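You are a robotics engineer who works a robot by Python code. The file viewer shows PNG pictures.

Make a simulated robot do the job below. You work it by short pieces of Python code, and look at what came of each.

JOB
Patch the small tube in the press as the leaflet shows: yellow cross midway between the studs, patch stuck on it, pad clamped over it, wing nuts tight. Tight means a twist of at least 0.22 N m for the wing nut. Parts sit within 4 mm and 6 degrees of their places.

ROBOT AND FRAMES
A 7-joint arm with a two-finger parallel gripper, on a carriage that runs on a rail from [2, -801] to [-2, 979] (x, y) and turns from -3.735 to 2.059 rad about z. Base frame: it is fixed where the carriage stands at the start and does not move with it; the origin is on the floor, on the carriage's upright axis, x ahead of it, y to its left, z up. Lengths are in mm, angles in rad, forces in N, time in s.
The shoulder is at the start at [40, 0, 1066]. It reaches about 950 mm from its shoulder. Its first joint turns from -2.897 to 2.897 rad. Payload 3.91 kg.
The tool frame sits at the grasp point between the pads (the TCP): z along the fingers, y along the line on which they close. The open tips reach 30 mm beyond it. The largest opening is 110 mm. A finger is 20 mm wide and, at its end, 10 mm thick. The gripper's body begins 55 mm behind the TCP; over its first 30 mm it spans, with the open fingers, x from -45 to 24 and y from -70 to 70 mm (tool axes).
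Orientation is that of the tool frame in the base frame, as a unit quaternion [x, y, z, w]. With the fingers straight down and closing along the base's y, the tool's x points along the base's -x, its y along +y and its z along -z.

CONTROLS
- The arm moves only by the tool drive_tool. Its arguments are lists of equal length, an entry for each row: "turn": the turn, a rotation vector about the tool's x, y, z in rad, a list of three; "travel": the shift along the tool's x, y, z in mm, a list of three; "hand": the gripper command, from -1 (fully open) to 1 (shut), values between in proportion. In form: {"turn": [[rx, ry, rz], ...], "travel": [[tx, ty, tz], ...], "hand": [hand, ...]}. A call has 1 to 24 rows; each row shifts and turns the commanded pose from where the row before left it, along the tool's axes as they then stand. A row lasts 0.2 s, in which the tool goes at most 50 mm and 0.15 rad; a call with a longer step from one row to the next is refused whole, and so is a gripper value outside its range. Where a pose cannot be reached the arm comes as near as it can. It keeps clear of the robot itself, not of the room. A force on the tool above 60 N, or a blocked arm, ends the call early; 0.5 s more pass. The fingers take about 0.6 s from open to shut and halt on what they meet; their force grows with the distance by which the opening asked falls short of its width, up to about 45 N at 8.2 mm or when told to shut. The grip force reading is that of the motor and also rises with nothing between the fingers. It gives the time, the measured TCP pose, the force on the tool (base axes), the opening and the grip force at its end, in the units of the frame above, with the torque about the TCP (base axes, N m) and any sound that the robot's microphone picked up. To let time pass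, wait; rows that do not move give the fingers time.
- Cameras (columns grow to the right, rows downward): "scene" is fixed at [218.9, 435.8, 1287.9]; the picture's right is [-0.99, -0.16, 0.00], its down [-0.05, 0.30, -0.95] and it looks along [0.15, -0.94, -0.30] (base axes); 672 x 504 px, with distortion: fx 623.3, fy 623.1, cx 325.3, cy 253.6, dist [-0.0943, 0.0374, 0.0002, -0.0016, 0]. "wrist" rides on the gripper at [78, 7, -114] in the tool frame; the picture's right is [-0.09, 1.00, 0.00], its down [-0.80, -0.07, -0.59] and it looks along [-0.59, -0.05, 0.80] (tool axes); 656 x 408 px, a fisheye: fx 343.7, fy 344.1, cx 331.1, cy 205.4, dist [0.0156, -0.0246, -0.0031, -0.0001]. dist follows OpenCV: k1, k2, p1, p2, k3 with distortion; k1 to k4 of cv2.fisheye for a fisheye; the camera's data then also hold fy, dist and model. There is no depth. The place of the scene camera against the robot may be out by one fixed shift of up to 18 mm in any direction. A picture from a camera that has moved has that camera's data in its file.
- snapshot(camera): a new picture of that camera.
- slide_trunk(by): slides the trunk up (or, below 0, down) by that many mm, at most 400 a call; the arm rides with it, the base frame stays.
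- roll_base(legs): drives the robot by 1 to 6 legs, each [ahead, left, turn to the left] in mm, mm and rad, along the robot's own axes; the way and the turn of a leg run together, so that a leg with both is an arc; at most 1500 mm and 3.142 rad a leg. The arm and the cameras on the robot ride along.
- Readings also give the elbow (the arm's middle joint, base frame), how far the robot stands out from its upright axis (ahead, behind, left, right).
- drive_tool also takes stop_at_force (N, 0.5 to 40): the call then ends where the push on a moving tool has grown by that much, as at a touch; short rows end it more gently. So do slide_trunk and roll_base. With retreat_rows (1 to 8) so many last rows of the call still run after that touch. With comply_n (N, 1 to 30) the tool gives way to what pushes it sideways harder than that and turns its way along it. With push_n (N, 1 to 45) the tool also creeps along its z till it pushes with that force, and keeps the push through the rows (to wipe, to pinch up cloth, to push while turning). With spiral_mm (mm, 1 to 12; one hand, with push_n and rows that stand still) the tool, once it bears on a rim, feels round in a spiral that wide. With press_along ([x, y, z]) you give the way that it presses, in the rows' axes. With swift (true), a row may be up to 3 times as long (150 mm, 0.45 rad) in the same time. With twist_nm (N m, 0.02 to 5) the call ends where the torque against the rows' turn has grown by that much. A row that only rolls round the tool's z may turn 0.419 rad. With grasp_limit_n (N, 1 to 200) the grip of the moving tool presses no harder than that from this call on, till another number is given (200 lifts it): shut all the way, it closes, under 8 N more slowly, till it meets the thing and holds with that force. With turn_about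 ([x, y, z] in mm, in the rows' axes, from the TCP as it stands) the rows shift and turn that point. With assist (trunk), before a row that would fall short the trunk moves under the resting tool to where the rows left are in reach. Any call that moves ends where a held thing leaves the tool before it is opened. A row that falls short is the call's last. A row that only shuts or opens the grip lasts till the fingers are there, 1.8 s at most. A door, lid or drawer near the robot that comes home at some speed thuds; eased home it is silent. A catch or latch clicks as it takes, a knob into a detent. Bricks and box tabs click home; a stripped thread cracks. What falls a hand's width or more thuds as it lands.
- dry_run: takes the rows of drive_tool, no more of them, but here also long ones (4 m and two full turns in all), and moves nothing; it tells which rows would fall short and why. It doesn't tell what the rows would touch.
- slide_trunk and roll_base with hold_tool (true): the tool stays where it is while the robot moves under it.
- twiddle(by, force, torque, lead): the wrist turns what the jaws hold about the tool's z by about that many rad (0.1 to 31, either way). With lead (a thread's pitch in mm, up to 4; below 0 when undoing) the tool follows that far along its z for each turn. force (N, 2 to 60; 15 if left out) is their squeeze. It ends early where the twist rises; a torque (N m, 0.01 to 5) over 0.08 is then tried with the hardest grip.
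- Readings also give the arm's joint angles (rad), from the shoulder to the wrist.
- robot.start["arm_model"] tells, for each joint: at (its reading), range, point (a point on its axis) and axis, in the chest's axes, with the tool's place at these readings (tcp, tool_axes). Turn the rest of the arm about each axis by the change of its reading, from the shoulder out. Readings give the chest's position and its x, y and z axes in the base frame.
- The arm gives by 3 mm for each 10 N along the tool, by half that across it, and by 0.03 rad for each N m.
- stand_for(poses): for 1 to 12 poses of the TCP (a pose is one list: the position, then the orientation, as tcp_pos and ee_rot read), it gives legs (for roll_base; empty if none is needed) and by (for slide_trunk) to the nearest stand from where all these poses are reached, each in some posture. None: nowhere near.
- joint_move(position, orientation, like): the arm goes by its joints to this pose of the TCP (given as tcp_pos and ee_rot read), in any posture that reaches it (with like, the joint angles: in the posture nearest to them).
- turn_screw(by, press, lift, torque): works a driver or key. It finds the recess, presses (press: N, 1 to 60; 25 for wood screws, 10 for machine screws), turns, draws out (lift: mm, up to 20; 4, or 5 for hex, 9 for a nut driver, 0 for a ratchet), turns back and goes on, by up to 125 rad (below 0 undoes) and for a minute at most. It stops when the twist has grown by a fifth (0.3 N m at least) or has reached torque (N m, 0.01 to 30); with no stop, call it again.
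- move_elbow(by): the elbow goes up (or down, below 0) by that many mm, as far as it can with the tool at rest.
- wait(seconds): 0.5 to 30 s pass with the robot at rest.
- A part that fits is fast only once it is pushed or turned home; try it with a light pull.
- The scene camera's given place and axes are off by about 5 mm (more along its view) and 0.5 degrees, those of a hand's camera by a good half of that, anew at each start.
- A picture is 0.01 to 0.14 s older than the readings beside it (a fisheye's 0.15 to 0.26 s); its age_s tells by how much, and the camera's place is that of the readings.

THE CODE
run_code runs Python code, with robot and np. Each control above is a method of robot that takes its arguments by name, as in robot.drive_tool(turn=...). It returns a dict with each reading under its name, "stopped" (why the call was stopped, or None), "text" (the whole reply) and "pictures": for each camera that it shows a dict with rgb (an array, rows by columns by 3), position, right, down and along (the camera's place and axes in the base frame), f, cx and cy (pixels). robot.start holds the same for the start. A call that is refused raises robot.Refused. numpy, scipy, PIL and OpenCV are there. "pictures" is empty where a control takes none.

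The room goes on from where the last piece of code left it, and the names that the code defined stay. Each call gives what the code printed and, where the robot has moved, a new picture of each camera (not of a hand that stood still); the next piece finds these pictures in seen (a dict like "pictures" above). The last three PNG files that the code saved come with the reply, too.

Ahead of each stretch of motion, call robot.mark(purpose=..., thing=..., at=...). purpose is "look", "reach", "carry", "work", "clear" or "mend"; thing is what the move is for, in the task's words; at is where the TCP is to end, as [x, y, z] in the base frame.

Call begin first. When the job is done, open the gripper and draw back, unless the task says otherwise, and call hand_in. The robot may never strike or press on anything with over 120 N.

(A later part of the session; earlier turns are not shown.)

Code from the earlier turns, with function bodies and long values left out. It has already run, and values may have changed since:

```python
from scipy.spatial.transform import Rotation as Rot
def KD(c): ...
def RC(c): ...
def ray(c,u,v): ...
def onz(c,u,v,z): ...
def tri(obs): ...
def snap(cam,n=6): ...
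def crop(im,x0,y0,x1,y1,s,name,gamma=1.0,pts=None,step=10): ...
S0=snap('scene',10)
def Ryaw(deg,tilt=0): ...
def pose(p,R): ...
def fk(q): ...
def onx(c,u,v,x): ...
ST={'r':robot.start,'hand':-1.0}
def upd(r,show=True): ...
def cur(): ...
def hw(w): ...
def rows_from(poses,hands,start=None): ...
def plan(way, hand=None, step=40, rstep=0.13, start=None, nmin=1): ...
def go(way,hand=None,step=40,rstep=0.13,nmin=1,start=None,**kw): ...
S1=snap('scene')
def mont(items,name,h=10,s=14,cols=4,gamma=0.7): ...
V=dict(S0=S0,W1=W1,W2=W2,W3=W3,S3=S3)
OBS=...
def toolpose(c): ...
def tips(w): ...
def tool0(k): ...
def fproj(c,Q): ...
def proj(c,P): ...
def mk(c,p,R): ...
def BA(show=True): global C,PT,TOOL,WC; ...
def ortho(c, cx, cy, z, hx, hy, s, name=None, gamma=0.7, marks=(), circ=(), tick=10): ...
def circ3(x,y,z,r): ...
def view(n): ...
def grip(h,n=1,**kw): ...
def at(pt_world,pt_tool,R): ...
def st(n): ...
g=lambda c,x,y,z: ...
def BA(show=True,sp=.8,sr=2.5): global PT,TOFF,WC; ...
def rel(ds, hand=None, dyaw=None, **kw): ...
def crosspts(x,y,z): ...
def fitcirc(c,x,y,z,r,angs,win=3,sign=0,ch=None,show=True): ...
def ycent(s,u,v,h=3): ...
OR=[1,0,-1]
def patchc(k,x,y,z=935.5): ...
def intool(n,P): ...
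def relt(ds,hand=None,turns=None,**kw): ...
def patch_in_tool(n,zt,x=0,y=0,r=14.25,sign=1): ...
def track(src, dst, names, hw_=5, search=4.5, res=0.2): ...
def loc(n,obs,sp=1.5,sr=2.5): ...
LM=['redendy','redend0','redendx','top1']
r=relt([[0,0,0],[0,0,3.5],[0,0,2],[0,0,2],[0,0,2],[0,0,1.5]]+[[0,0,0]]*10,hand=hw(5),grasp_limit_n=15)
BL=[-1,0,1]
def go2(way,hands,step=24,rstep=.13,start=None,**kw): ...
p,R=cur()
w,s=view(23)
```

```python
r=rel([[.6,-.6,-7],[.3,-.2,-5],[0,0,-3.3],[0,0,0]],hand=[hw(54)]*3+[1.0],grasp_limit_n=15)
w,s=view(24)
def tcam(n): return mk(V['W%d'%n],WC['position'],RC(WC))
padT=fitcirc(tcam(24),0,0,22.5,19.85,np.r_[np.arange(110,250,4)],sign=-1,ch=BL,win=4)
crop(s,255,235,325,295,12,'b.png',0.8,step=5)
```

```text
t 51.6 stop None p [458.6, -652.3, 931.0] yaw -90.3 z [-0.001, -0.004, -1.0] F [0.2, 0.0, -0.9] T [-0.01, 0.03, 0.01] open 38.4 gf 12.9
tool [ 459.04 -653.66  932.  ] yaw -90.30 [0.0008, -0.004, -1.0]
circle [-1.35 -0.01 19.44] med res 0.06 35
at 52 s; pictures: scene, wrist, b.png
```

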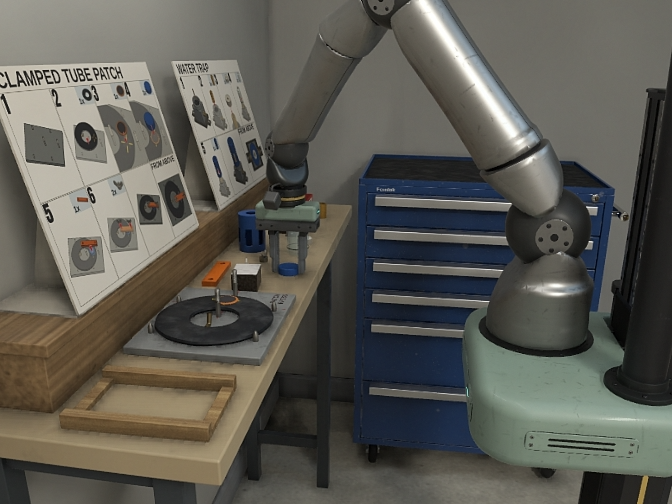

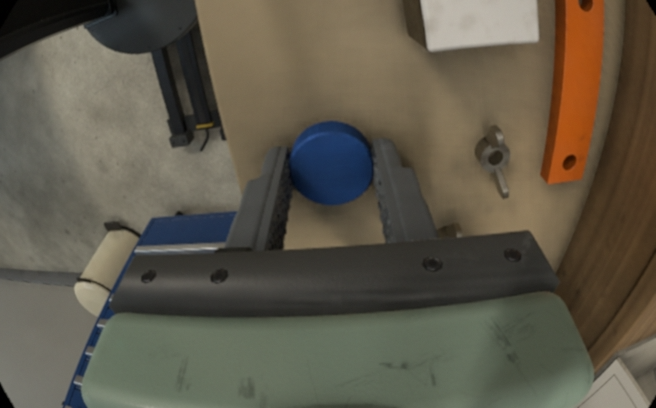

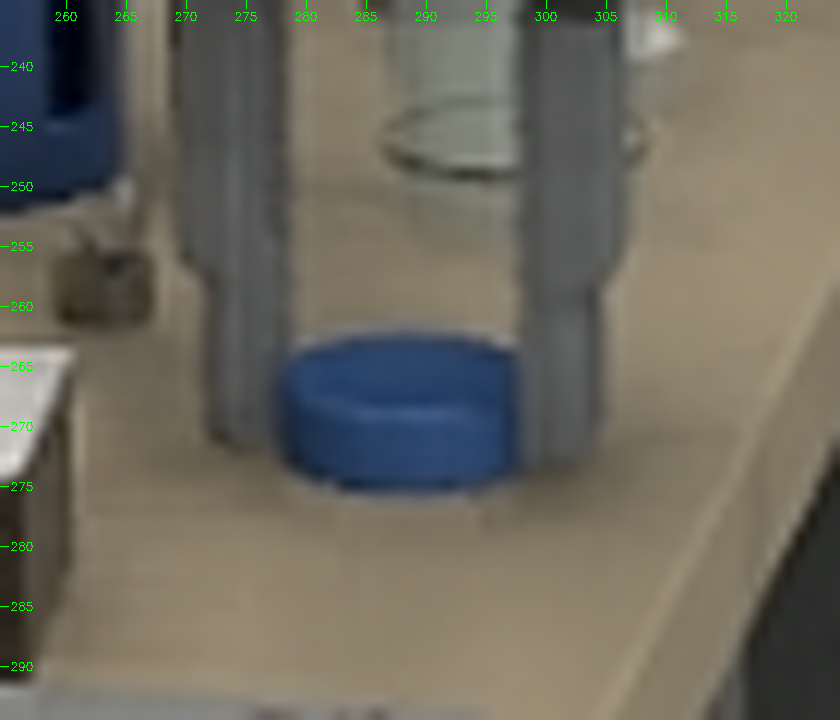

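```python
robot.mark(purpose='carry',thing='pad',at=[514,-452.3,955])
go([([459,-650,960],Ryaw(-90)),([468,-600,992],Ryaw(-90)),([500,-490,1000],Ryaw(-90)),([513,-456,992],Ryaw(-90)),([514.3,-452.5,963],Ryaw(-90))],step=22,start=st(24))
w,s=view(25)
loc(25,track('W19','W25',LM,hw_=4))
# pad in the hand: far top edge and near bottom edge
for zt in(21.5,):
    a=fitcirc(tcam(25),0,0,zt,19.5,np.arange(110,250,4),sign=-1,ch=BL,win=3);b=fitcirc(tcam(25),0,0,zt+11.5,19.5,np.arange(-50,50,3),sign=-1,ch=BL,win=1.8)
p,R=TOOL['W25'];print('pad',p+R@[a[0],a[1],33.3])
crop(s,190,260,270,325,14,'b.png',0.8,step=5);crop(w,250,95,410,215,8,'a.png',0.6)
```

```text
t 54.7 stop None p [512.7, -451.8, 964.8] yaw -89.8 z [-0.003, 0.003, -1.0] F [-0.3, 0.1, -0.4] T [-0.01, 0.02, 0.0] open 38.4 gf 12.6
tool [ 513.13 -452.42  965.6 ] yaw -89.83 [-0.0006, 0.0025, -1.0]
redendy [ 0.5 -1.5  0. ] 0.99 [323.6  44.3]
redend0 [ 1.5 -1.3  0. ] 0.99 [178.7 154.7]
redendx [ 0.7 -1.3  0. ] 0.99 [494.5 130.7]
top1 [ 0.3 -1.5  0. ] 0.97 [323.2  84.2]
loc [ 512.8  -450.76  966.33] yaw -90.02 [-0.0072, 0.0027, -1.0] corr [ 0.29  0.22  0.72 -0.71  3.73 -3.76] res [ 0.1 -0.1 -0.2  0.1 -0.3  0.1  0.2 -0.1]
circle [-1.19  0.33 18.81] med res 0.12 35
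circle [-0.49 -0.01 19.9 ] med res 0.04 34
pad [ 512.9  -451.86  933.03]
at 55 s; pictures: scene, wrist, b.png, a.png
```

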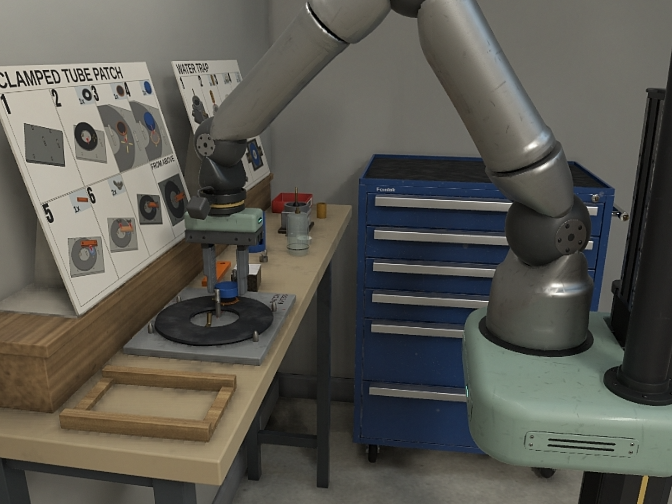

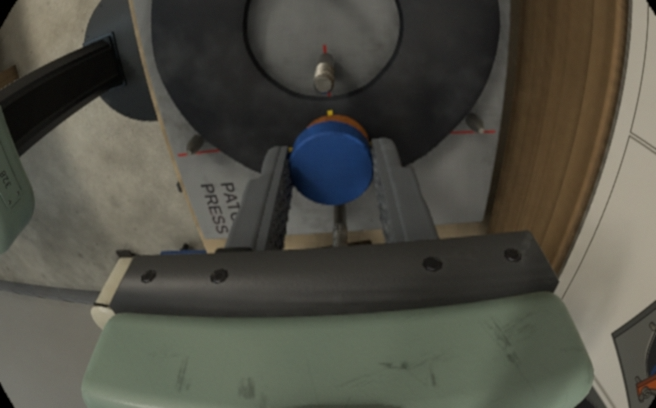

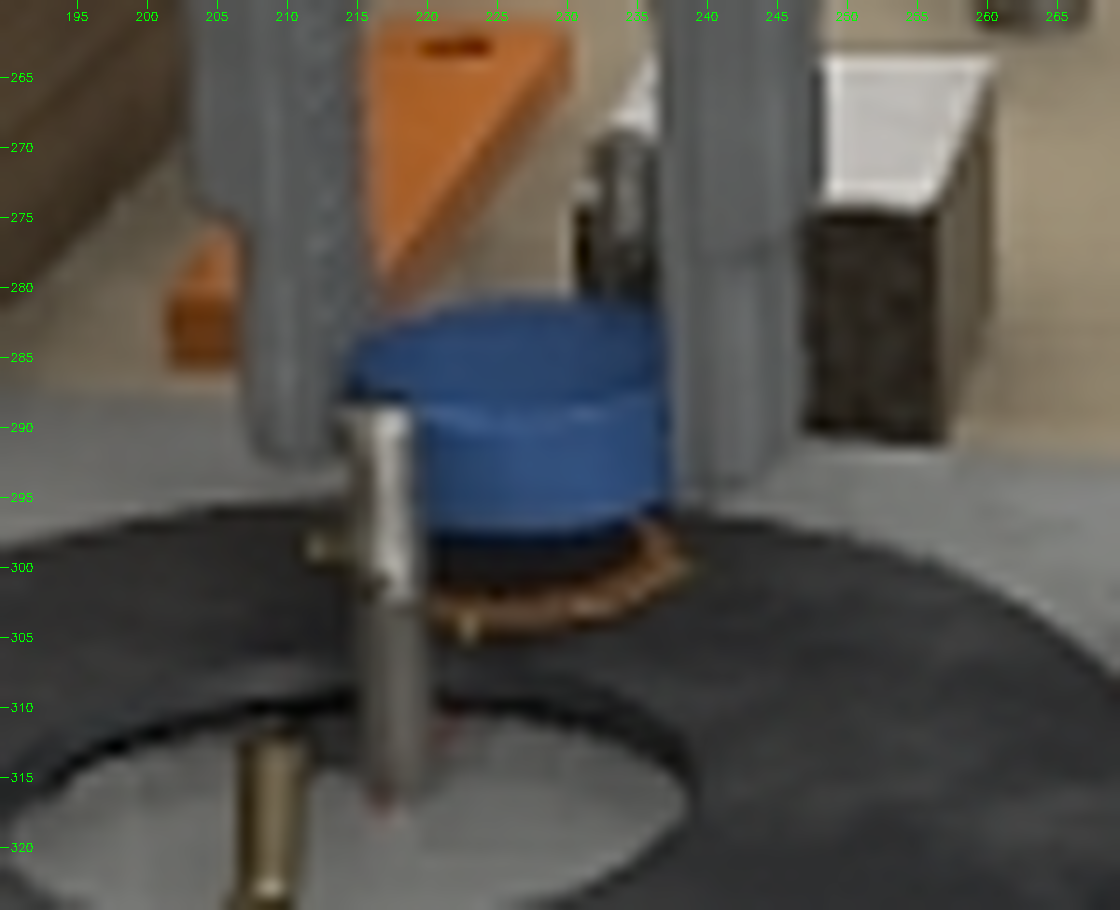

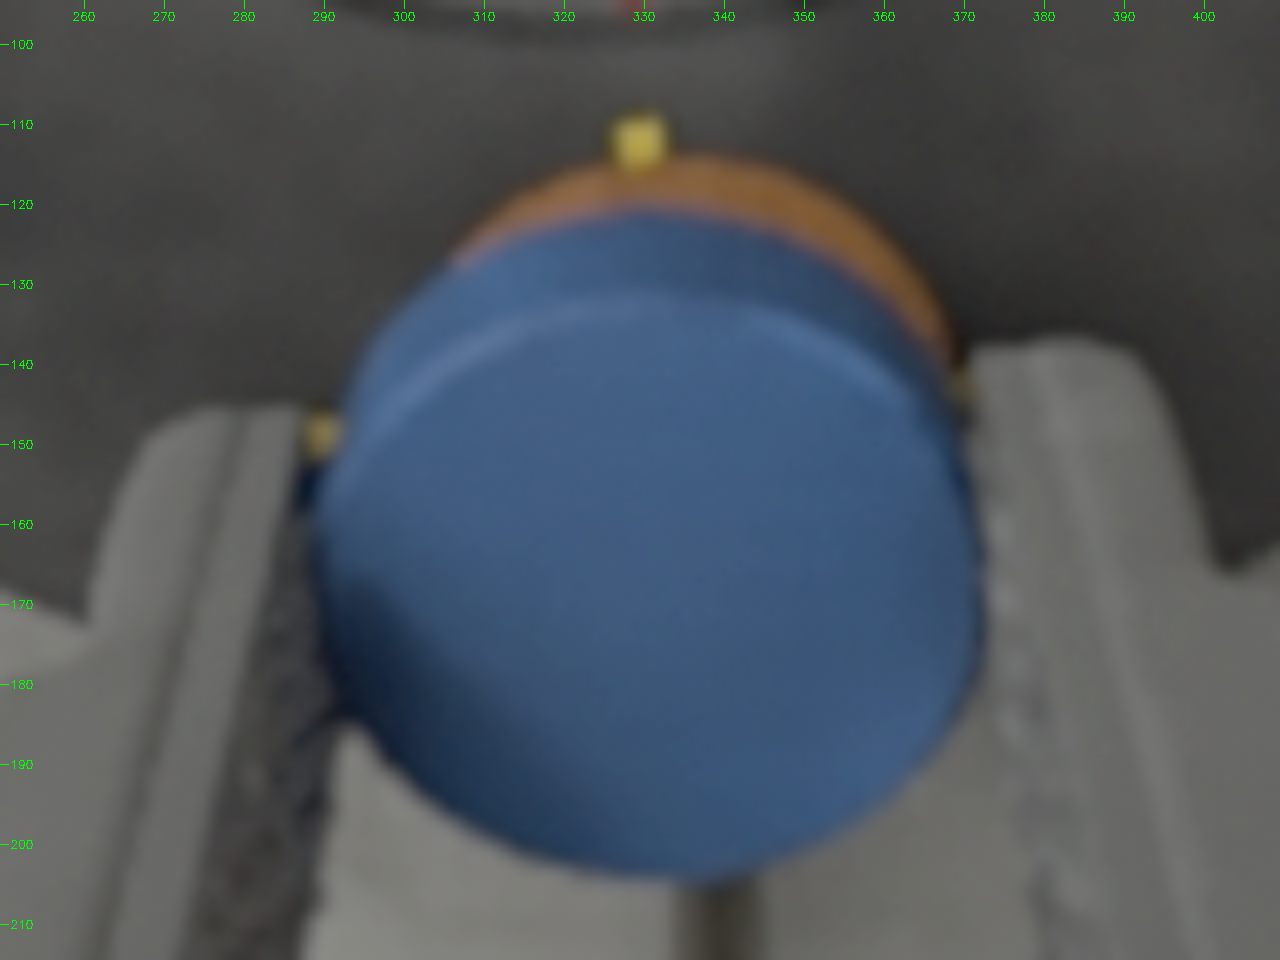

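```python
r=rel([[.7,-.2,-4],[.4,0,-4],[0,0,-2]]+[[0,0,-.8]]*7,stop_at_force=3.5)
w,s=view(26)
loc(26,track('W21','W26',LM,hw_=4))
p,R=TOOL['W26'];print('pad',p+R@[-.4,.1,33.3])
crop(s,190,260,270,325,14,'b.png',0.8,step=5);crop(w,250,95,410,215,8,'a.png',0.6)
```

```text
t 56.0 stop stopped in row 4: the force on the tool changed by as much as was asked; the commanded pose now lies on the row's line, as far along as the tool got p [514.0, -450.8, 955.0] yaw -89.8 z [-0.003, 0.006, -1.0] F [-0.2, 0.4, -0.1] T [0.0, 0.0, -0.01] open 38.4 gf 12.8
tool [ 514.08 -451.78  955.11] yaw -89.83 [-0.0033, 0.005, -1.0]
redendy [ 0.5 -1.1  0. ] 0.99 [321.3  48.7]
redend0 [ 1.9 -0.9  0. ] 0.94 [171.8 163.9]
redendx [ 0.3 -0.7  0. ] 0.99 [499.9 139. ]
top1 [ 0.3 -1.1  0. ] 0.97 [320.1  93.6]
loc [ 513.66 -450.32  956.39] yaw -90.06 [-0.0087, 0.0036, -1.0] corr [ 0.2   0.03  1.26 -2.39  2.61 -4.47] res [ 0.2  0.2 -0.3  0.1 -0.1  0.1  0.1 -0.2]
pad [ 513.47 -450.6   923.09]
at 56 s; pictures: scene, wrist, b.png, a.png
```

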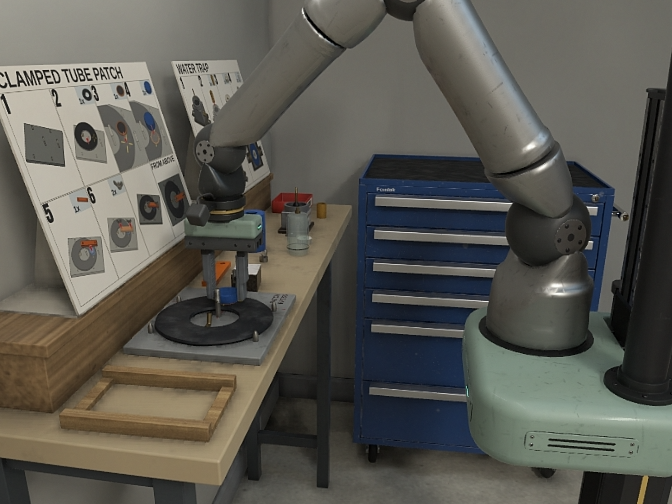

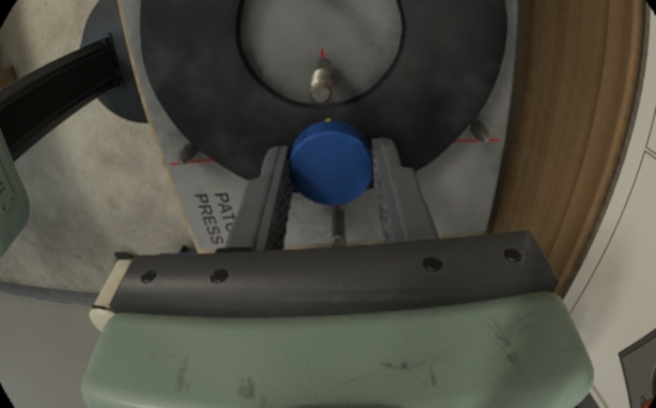

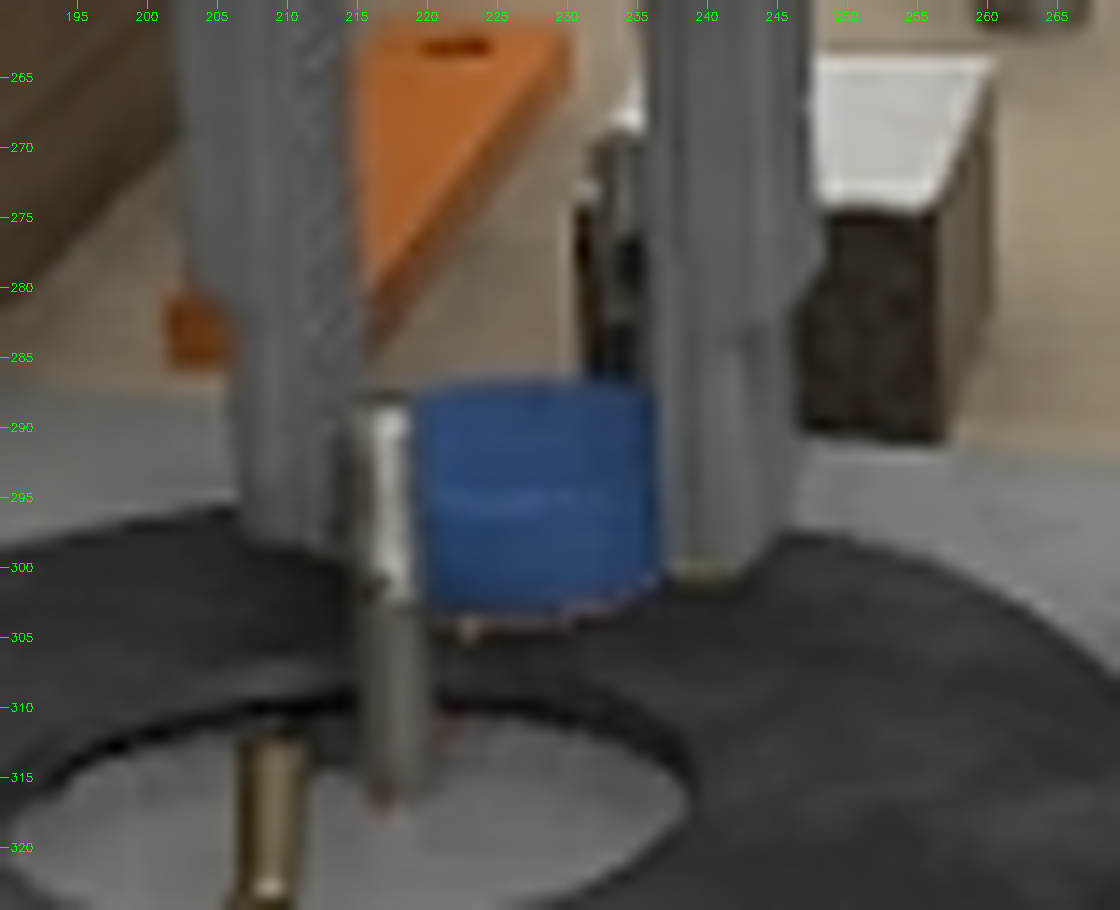

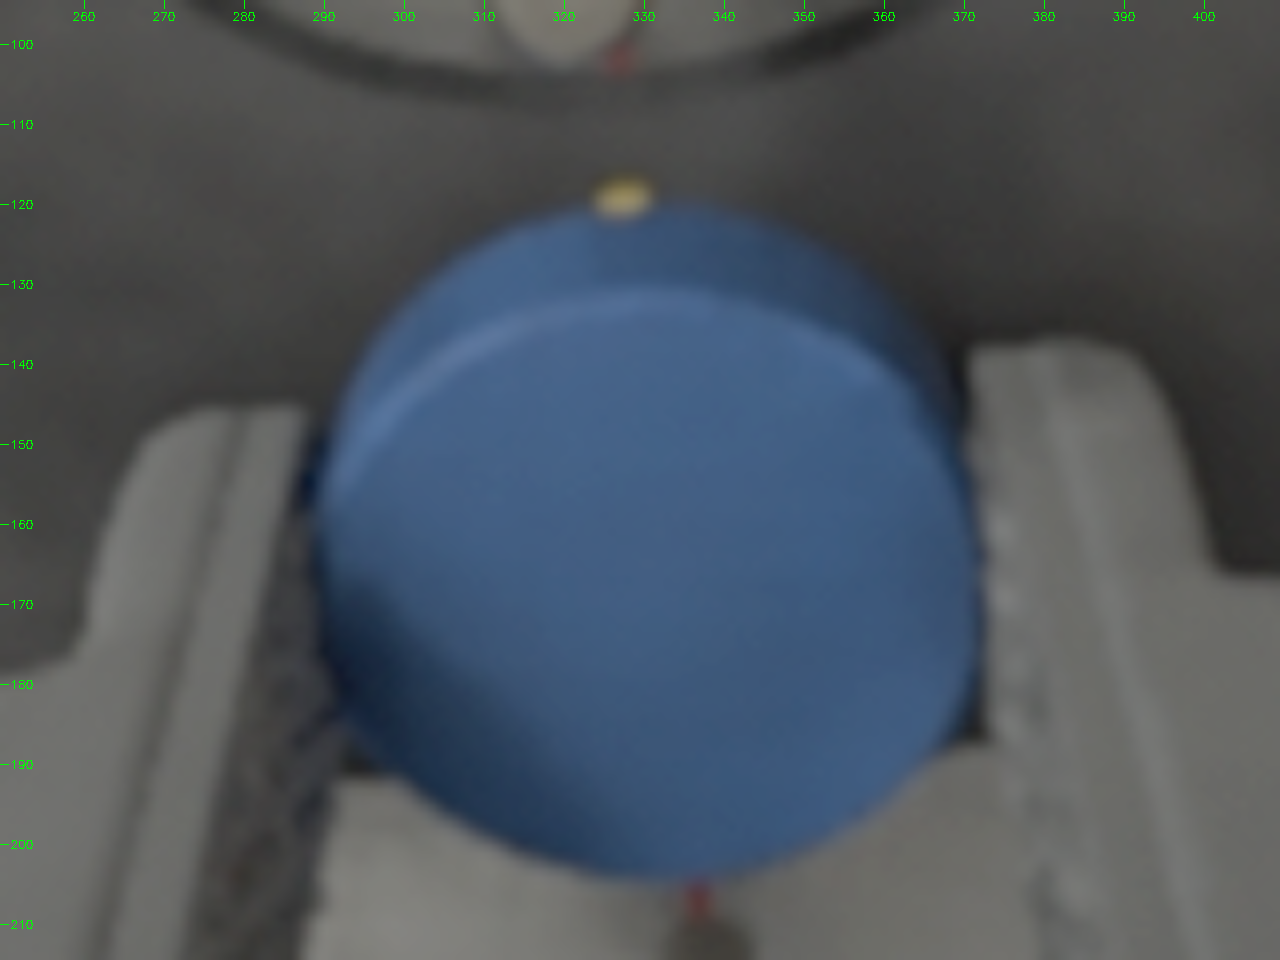

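```python
crop(C['W14'],480,0,656,408,3,'a.png',0.7,step=20)
crop(C['W2'],0,180,160,400,5,'b.png',0.7,step=20)
crop(C['S14'],190,90,330,270,7,'c.png',0.7)
def xz(k,u,v): d=ray(C[k],u,v);o=C[k]['position'];return o[[0,2]],d[[0,2]]/np.linalg.norm(d[[0,2]])
def line_y(obs):
    A=np.zeros((2,2));b=np.zeros(2)
    for o in obs:
        p,d=xz(*o);M=np.eye(2)-np.outer(d,d);A+=M;b+=M@p
    X=np.linalg.solve(A,b);return X,[round(float(np.cross(xz(*o)[1],X-xz(*o)[0])),1) for o in obs]
print(onx(C['S0'],45,347,623),onx(C['S0'],50,411,623))
```

```text
[ 623.   -138.42  980.03] [ 623.   -128.92  903.57]
at 56 s; pictures: a.png, b.png, c.png
```

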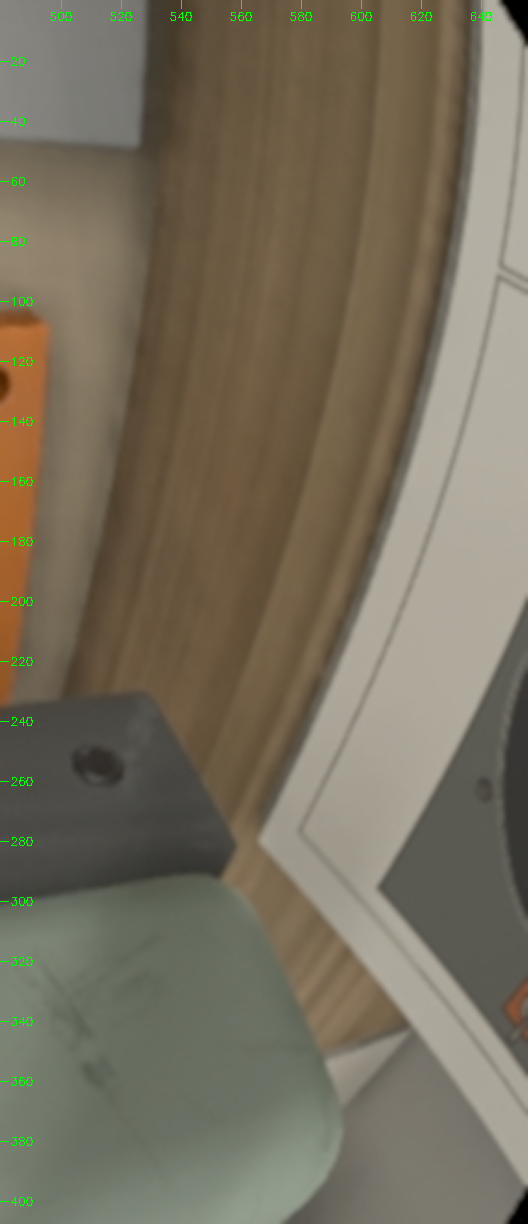

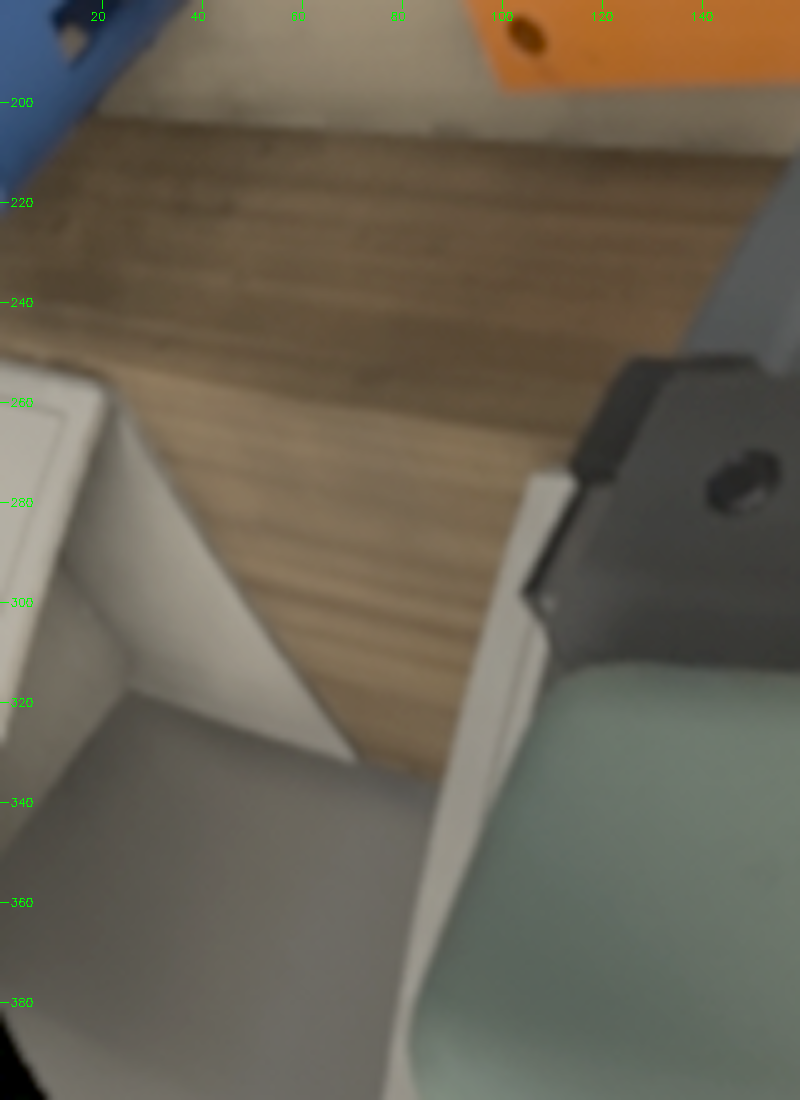

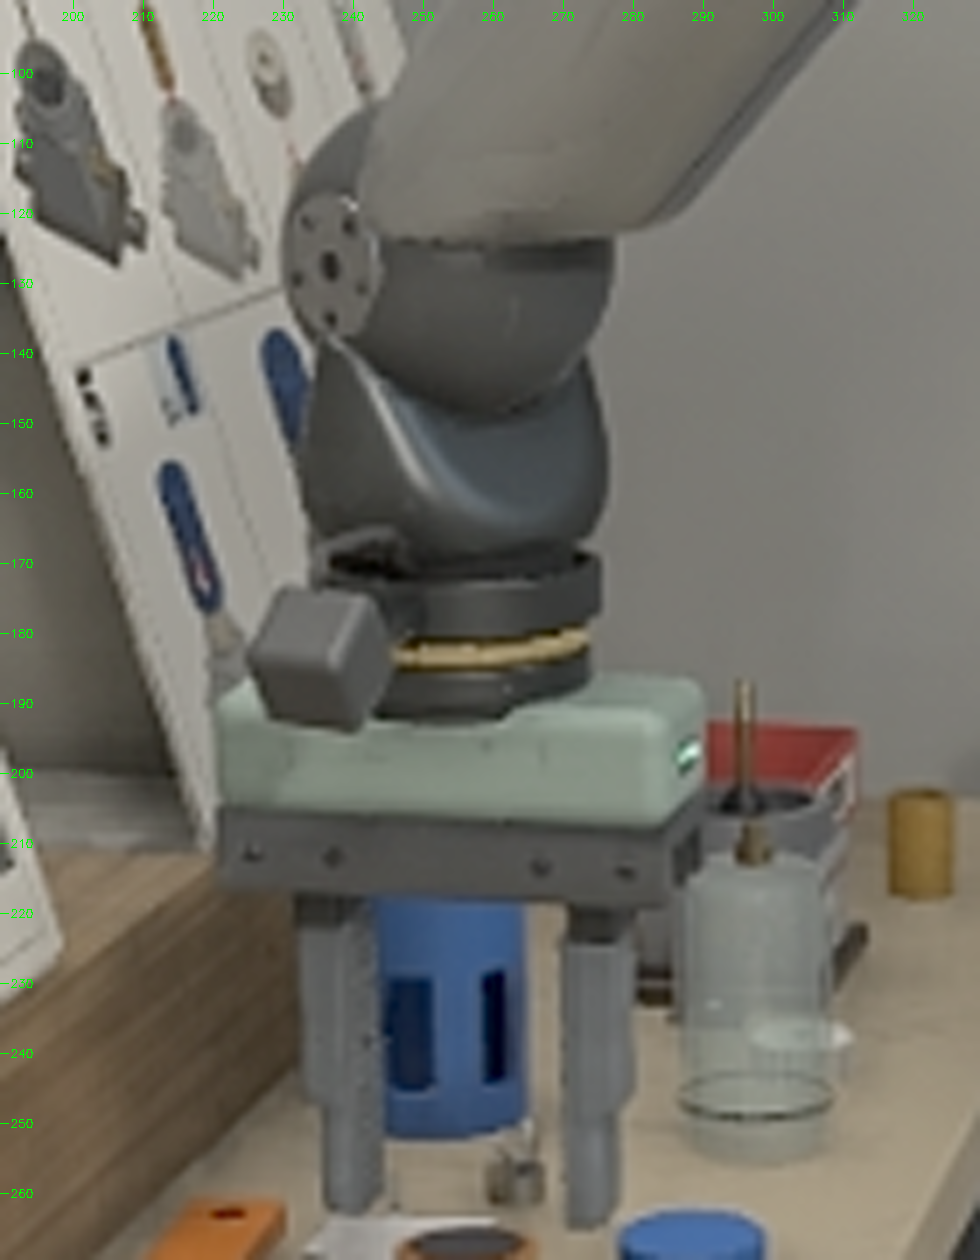

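```python
Lc,res=tri([(C['W14'],566,280),(C['W2'],105.3,274),(C['S0'],198.5,224.5)]);print('leaflet corner',Lc,res)
def ony(c,u,v,y):
    d=ray(c,u,v); o=np.array(c['position']); return o+d*(y-o[1])/d[1]
Lt=ony(C['S0'],146,62,Lc[1]);print('top',Lt,np.degrees(np.arctan2(Lt[0]-Lc[0],Lt[2]-Lc[2])))
print('near corner',onz(C['S0'],78,315,Lc[2]))
print('ledge edge',onx(C['W2'],80,263,623),onx(C['W14'],597,100,623),onz(C['W14'],527,100,898.7))
p,R=TOOL['W14']
for n,(u,v,x) in dict(railLbot=(220.5,216,24),railRbot=(284.5,219.3,24),railRtop=(284.3,208,24),greenL=(220,197,24),greenRtop=(284,191,24)).items():
    print(n,intool(14,ony(C['S14'],u,v,p[1]+x)))
print(PT['hole1'],PT['hole2'],np.linalg.norm(PT['hole1']-PT['hole2']),np.linalg.norm(PT['top1']-PT['top2']))
ortho(C['W15'],570,-600,908.6,50,70,8,'a.png',marks=[PT['hole1'],PT['hole2']]);
crop(S1,220,60,340,240,6,'b.png',0.7)
```

```text
leaflet corner [ 617.43 -619.67  992.15] [array([-0.4, -0. ]), array([0. , 0.6]), array([0.1, 0.1])]
top [ 696.71 -619.67 1278.24] 15.490326116444873
near corner [ 617.25 -202.08  992.15]
ledge edge [ 623.   -659.97  979.08] [ 623.   -528.02  964.83] [ 622.31 -553.75  898.7 ]
railLbot [ 24.28  53.73 -54.26]
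railRbot [ 24.05 -55.11 -53.74]
railRtop [ 24.11 -55.02 -72.7 ]
greenL [ 24.38  53.14 -86.56]
greenRtop [  24.2   -54.9  -100.83]
[ 582.49 -569.12  908.38] [ 588.61 -656.43  908.36] 87.52260567031239 87.4189017886233
at 56 s; pictures: a.png, b.png
```

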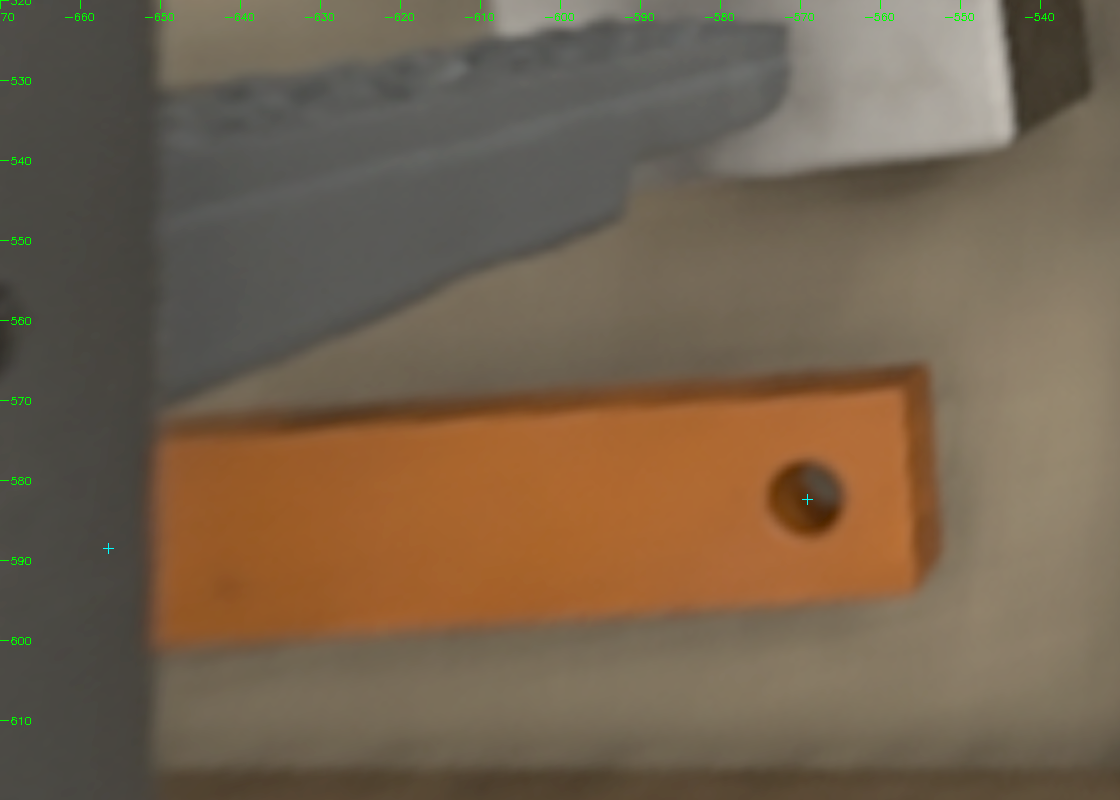

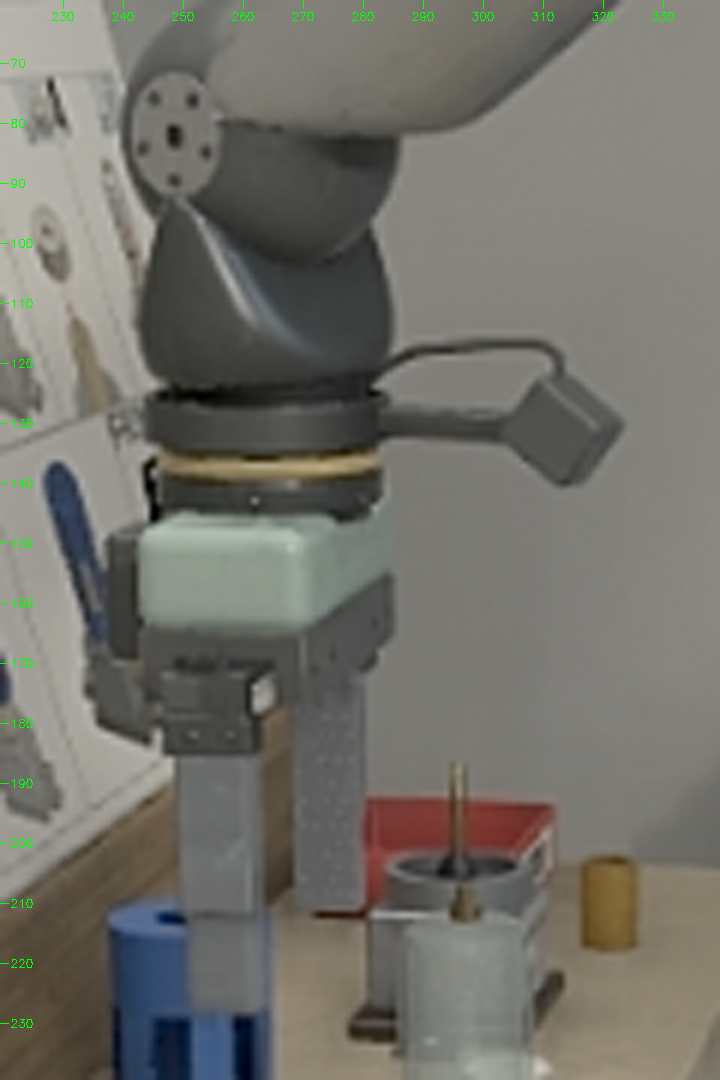

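```python
crop(C['W2'],560,200,656,320,8,'a.png',0.7)
crop(S0,0,290,110,420,8,'b.png',0.6)
crop(C['W24'],440,100,600,220,8,'c.png',0.7)
```

```text
at 56 s; pictures: a.png, b.png, c.png
```

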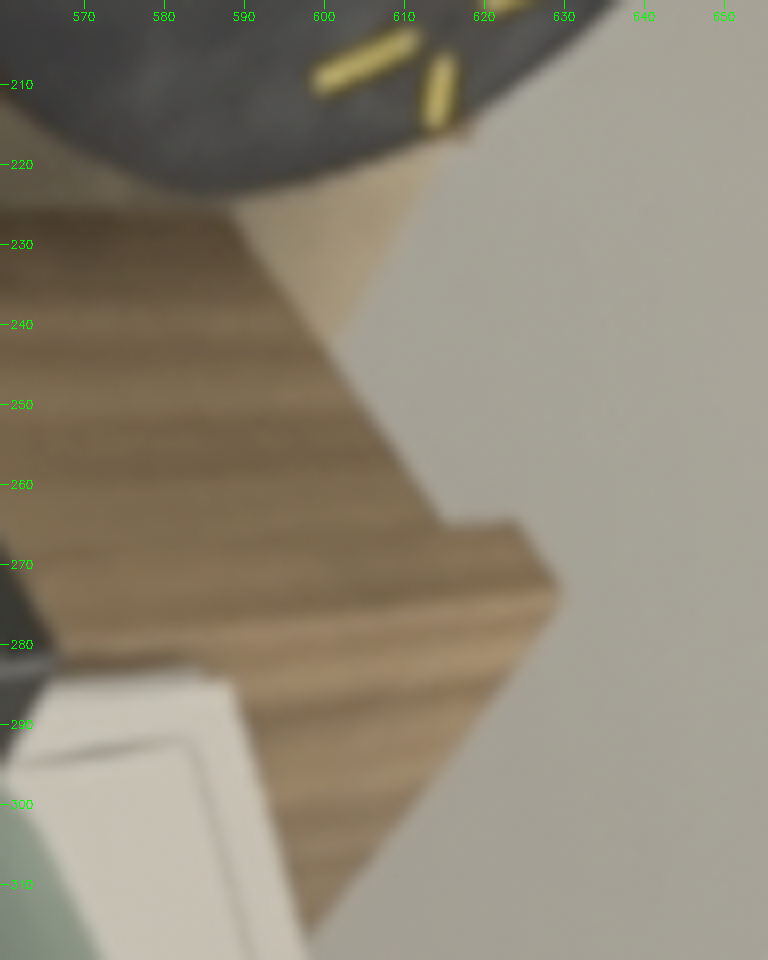

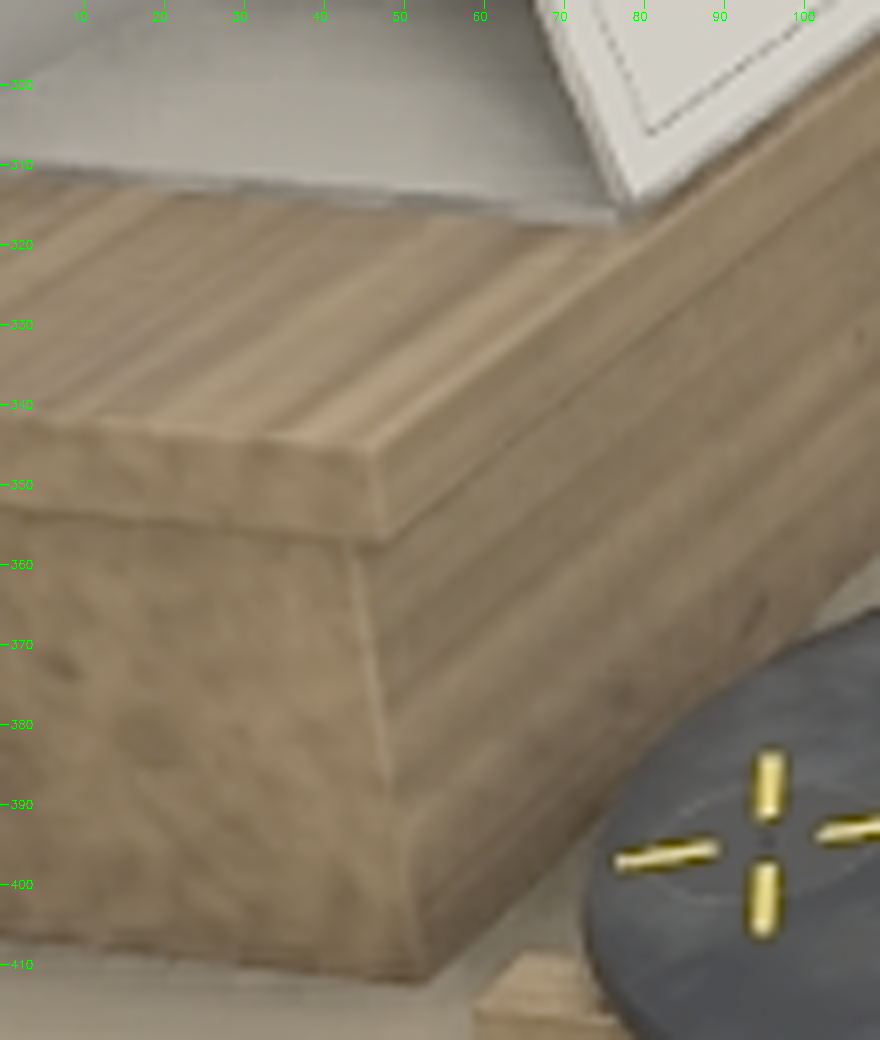

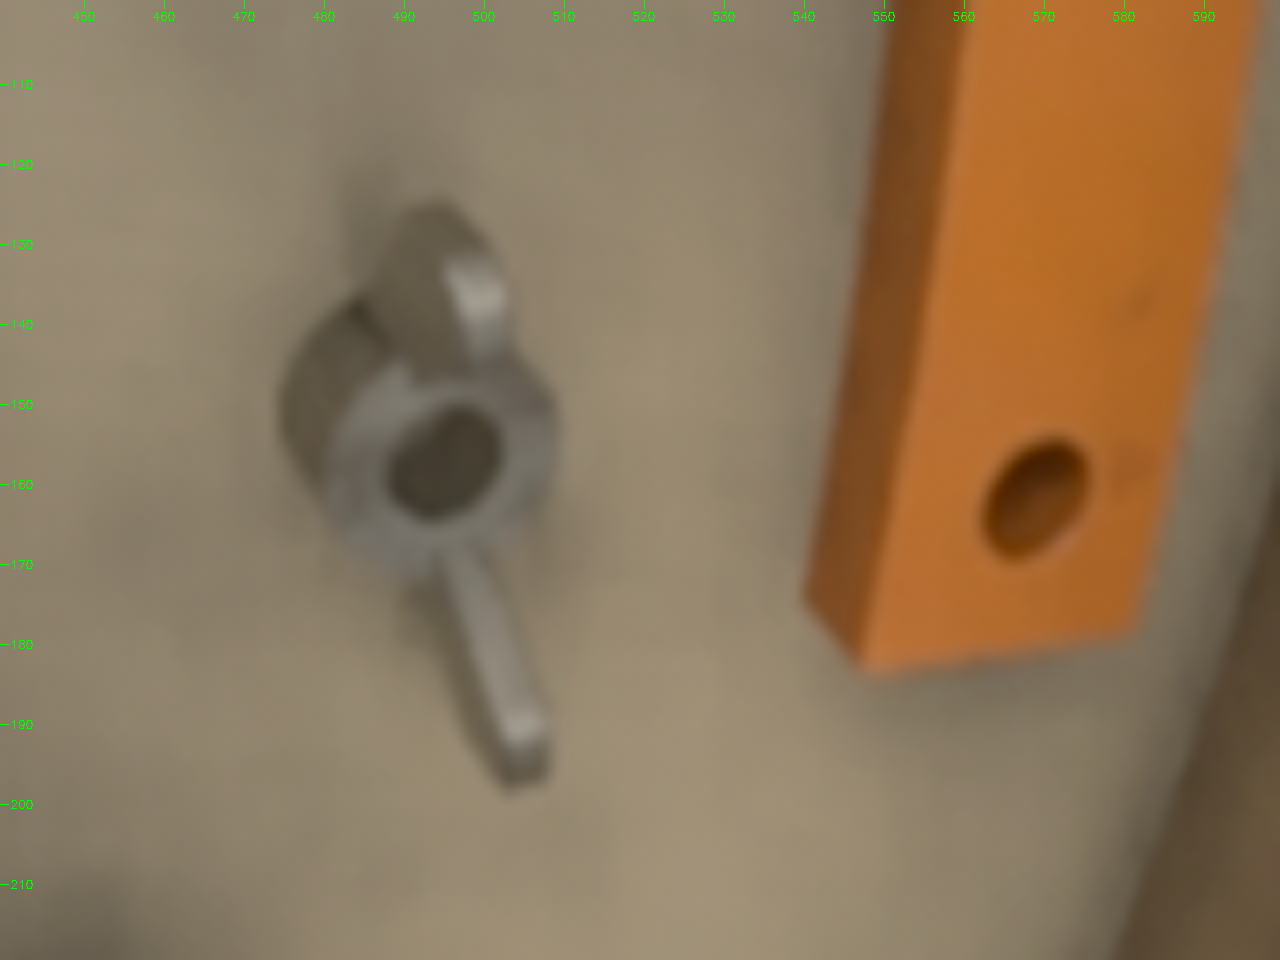

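```python
print('lip top',tri([(C['W2'],630,272.5),(C['S0'],46,345.5)]));print('lip bottom',tri([(C['W2'],624,264.3),(C['S0'],48,357.3)]));print('base',tri([(C['W2'],588,225.3),(C['S0'],52.7,412.5)]))
OBS['hole2']['W24']=(568.8,161.7);OBS['hole2']['W23']=(556.7,149.2)
OBS['nutA']={'W24':(495.0,157.2),'W23':g(C['W23'],538.7,-652.2,911),'W1':g(C['W1'],538.4,-651.4,911),'W2':g(C['W2'],538.3,-649.9,911)}
OBS['nutB']={'W1':g(C['W1'],520.1,-708.8,911),'W2':g(C['W2'],520.0,-706.9,911)}
mont([('h2',C['W23'],556.7,149.2),('blkA',C['W23'],521,35),('blkA',C['W24'],539.5,41.5),('nutA',C['W23'],*OBS['nutA']['W23'])],'a.png')
def Rroll(yaw,th): # tips lean toward +x of the base by th
    return Ryaw(yaw)*Rot.from_euler('x',-th,degrees=True)
print(Rroll(-86,32).as_matrix())
def gpts(w):
    B=[((-24,24),(-55.5,55.5),(-101,-54)),((-45,-24),(-40,40),(-101,-60)),((-42,42),(-42,42),(-250,-101)),((65,105),(-12,25),(-140,-100))]
    for s_ in(-1,1): B+=[((-10,10),sorted((s_*w/2,s_*(w/2+10))),(7,31)),((-10,10),sorted((s_*w/2,s_*(w/2+15))),(-55,7))]
    return np.vstack([np.array(np.meshgrid(*[np.linspace(a,b,max(2,int((b-a)/3))) for a,b in bx])).reshape(3,-1).T for bx in B])
def clear(p,R,w):
    Q=R.apply(gpts(w))+p;x,z=Q[:,0],Q[:,2]
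    box=lambda x0,z0,z1:np.where((x>x0)&(z>z0)&(z<z1),-1,np.hypot(np.maximum(x0-x,0),np.maximum(np.maximum(z0-z,z-z1),0))).min()
    m=z>988;leaf=((617.4+(z[m]-992)*.2772-x[m])*.9637).min()
    return dict(wall=round(box(622.3,898,975),1),lip=round(box(612,973,989),1),leaf=round(leaf,1),table=round(z.min()-898.7,1))
for th in(28,32,36):
    R=Rroll(-86,th);p=np.array([602,-612,903.5])-R.apply([0,-10,31]);print(th,p,clear(p,R,0),clear(p+[0,0,15],R,0))
for th in(3,5,7):
    R=Rroll(-86,th);p=np.array([560,-612,902.3])-R.apply([0,0,31]);print(th,p,clear(p,R,34),clear(p+[0,0,10],R,34))
```

```text
lip top (array([ 612.82, -127.23,  987.52]), [array([0. , 0.8]), array([0.5, 0.6])])
lip bottom (array([ 613.09, -127.17,  973.81]), [array([0. , 0.1]), array([0.1, 0.1])])
base (array([ 620.75, -130.9 ,  900.17]), [array([0. , 0.5]), array([0.4, 0.4])])
[[-0.07  0.85  0.53]
 [ 1.    0.06  0.04]
 [ 0.    0.53 -0.85]]
28 [ 596.29 -612.4   935.57] {'wall': np.float64(2.0), 'lip': np.float64(13.4), 'leaf': np.float64(0.6), 'table': np.float64(4.8)} {'wall': np.float64(2.0), 'lip': np.float64(8.8), 'leaf': np.float64(4.6), 'table': np.float64(19.8)}
32 [ 594.07 -612.55  935.09] {'wall': np.float64(2.7), 'lip': np.float64(16.9), 'leaf': np.float64(8.0), 'table': np.float64(4.8)} {'wall': np.float64(2.7), 'lip': np.float64(11.8), 'leaf': np.float64(12.0), 'table': np.float64(19.8)}
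36 [ 591.89 -612.71  934.46] {'wall': np.float64(3.5), 'lip': np.float64(20.7), 'leaf': np.float64(15.3), 'table': np.float64(4.8)} {'wall': np.float64(3.5), 'lip': np.float64(14.6), 'leaf': np.float64(19.3), 'table': np.float64(19.8)}
3 [ 558.38 -612.11  933.26] {'wall': np.float64(18.0), 'lip': np.float64(1.1), 'leaf': np.float64(4.2), 'table': np.float64(2.2)} {'wall': np.float64(26.9), 'lip': np.float64(11.1), 'leaf': np.float64(6.9), 'table': np.float64(12.2)}
5 [ 557.3  -612.19  933.18] {'wall': np.float64(21.2), 'lip': np.float64(3.8), 'leaf': np.float64(7.6), 'table': np.float64(1.2)} {'wall': np.float64(29.7), 'lip': np.float64(13.1), 'leaf': np.float64(10.3), 'table': np.float64(11.2)}
7 [ 556.23 -612.26  933.07] {'wall': np.float64(24.4), 'lip': np.float64(7.2), 'leaf': np.float64(11.1), 'table': np.float64(0.3)} {'wall': np.float64(32.6), 'lip': np.float64(15.5), 'leaf': np.float64(13.8), 'table': np.float64(10.3)}
at 56 s; pictures: a.png
```

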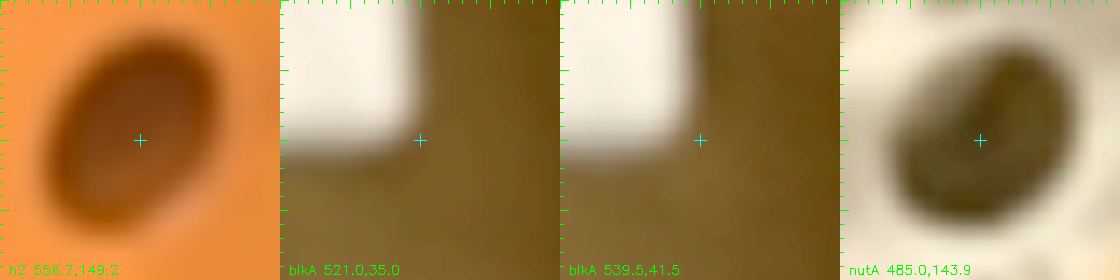

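```python
OBS['hole2']['W23']=(556.1,148.9);OBS['nutA']['W23']=(485.2,143.5);OBS['blkA']['W23']=(520.7,36.1);OBS['blkA']['W24']=(538.7,42.7)
for k in('W16','W20','W22','W25','W26'):
    for o in OBS.values(): o.pop(k,None)
BA(False,sp=1.2)
for k in('redx','top1','top2','hole1','hole2','nutA','nutB'): print(k,PT[k])
RH=Rroll(-86,34);E=np.array([0,-10,31.])
p,R=cur()
way=[(p+[0,0,25],Ryaw(-90)),([520,-470,999],Rroll(-89.5,3)),([552,-550,994],Rroll(-88,22)),at([590,-610,940],E,RH),at([598,-613,919],E,RH)]
rows=plan(way,None,22);q,Q=cur()
for tu,tr in zip(rows['turn'],rows['travel']):
    q=q+Q.apply(tr);Q=Q*Rot.from_rotvec(tu);print(q,[float(v) for v in clear(q,Q,0).values()])
print(robot.dry_run(**rows)['text'])
robot.mark(purpose='clear',thing='pad',at=(p+[0,0,40]).tolist())
grip(hw(48))
robot.mark(purpose='reach',thing='clamp bar',at=[593,-613,935])
go2(way,[hw(48)]*3+[hw(1)],step=22,grasp_limit_n=20,stop_at_force=None) if False else go2(way,[hw(48)]*3+[hw(1)],step=22,grasp_limit_n=20)
w,s=view(27)
crop(s,170,200,290,320,9,'b.png',0.8)
ortho(w,580,-600,908.4,60,80,7,'a.png',marks=[PT['hole1'],PT['hole2']]);
```

```text
cost 59.49183016377982 wrist [ 1.4   0.32 -2.43 -2.11 -1.73  0.08] scene [ -1.74 -14.55   2.42   7.31   4.16  -1.13] tool [ 1.73 -0.84  0.    2.52  0.56 -0.11]
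W1 [ 0.5   0.41 -1.33  0.76  0.82  0.67]
W2 [-0.49  0.95 -0.92  0.76 -1.07  0.21]
W3 [-0.84 -0.34 -0.55  1.29 -0.64 -0.33]
W4 [ 1.05 -1.25  0.18 -2.24 -0.13 -0.32]
W6 [-1.62 -0.29 -0.15 -0.04  0.14  0.09]
W7 [ 1.4  -1.08 -0.1  -0.5  -0.97  3.39]
W8 [ 0.57 -1.99 -0.23 -0.49  0.47  0.78]
W10 [-0.34  0.4   0.78  0.13  1.7  -1.46]
W11 [ 0.96 -1.97 -0.87  0.96  1.5   1.09]
W14 [-0.2   2.13 -0.04  1.1  -0.93  0.4 ]
W15 [-0.84  0.59  0.02  0.29 -1.33 -0.65]
W19 [-0.22  0.47  1.12  1.25  2.23 -1.82]
W21 [ 0.37  0.38  0.07 -1.32 -0.36 -1.43]
W23 [-0.08  0.06  0.87 -0.08 -0.19  0.08]
W24 [-0.2   1.03  1.17 -0.42 -0.44 -0.08]
redx [ 513.52 -451.37  910.46]
top1 [ 513.51 -407.56  954.67]
top2 [ 513.55 -495.02  954.72]
hole1 [ 582.48 -569.49  907.87]
hole2 [ 588.64 -656.86  907.63]
nutA [ 539.65 -652.27  907.79]
nutB [ 521.29 -710.59  907.39]
[ 514.   -450.8   976.72] [76.7, 59.5, 56.5, 47.0]
[ 517.04 -460.78  994.97] [91.0, 74.2, 60.5, 65.0]
[ 523.07 -478.76  998.9 ] [85.5, 73.4, 59.8, 68.4]
[ 530.31 -497.93  998.2 ] [76.6, 65.7, 58.3, 67.2]
[ 538.58 -518.46  996.92] [66.0, 55.8, 55.9, 65.7]
[ 547.18 -538.89  995.17] [55.1, 45.0, 51.9, 63.9]
[ 555.59 -558.6   992.82] [44.8, 34.8, 43.4, 61.7]
[ 564.39 -580.93  988.  ] [34.4, 25.4, 33.8, 57.1]
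[ 573.24 -600.68  980.48] [24.1, 19.1, 30.5, 50.0]
[ 581.55 -610.94  970.43] [14.5, 13.4, 28.0, 40.4]
[ 588.98 -613.63  950.29] [7.1, 16.2, 19.7, 20.3]
every row is in reach
t 56.6 stop None p [515.0, -452.6, 954.0] yaw -89.8 z [-0.003, 0.006, -1.0] F [-0.6, -0.8, -0.1] T [0.01, -0.01, 0.0] open 48.2 gf 0.1
t 59.4 stop None p [587.5, -613.7, 951.9] yaw -85.8 z [0.554, 0.036, -0.832] F [0.4, 0.3, -0.3] T [0.02, 0.01, 0.01] open 1.3 gf 0.0
tool [ 587.04 -614.5   952.44] yaw -85.81 [0.5555, 0.0347, -0.8308]
at 59 s; pictures: scene, wrist, b.png, a.png
```

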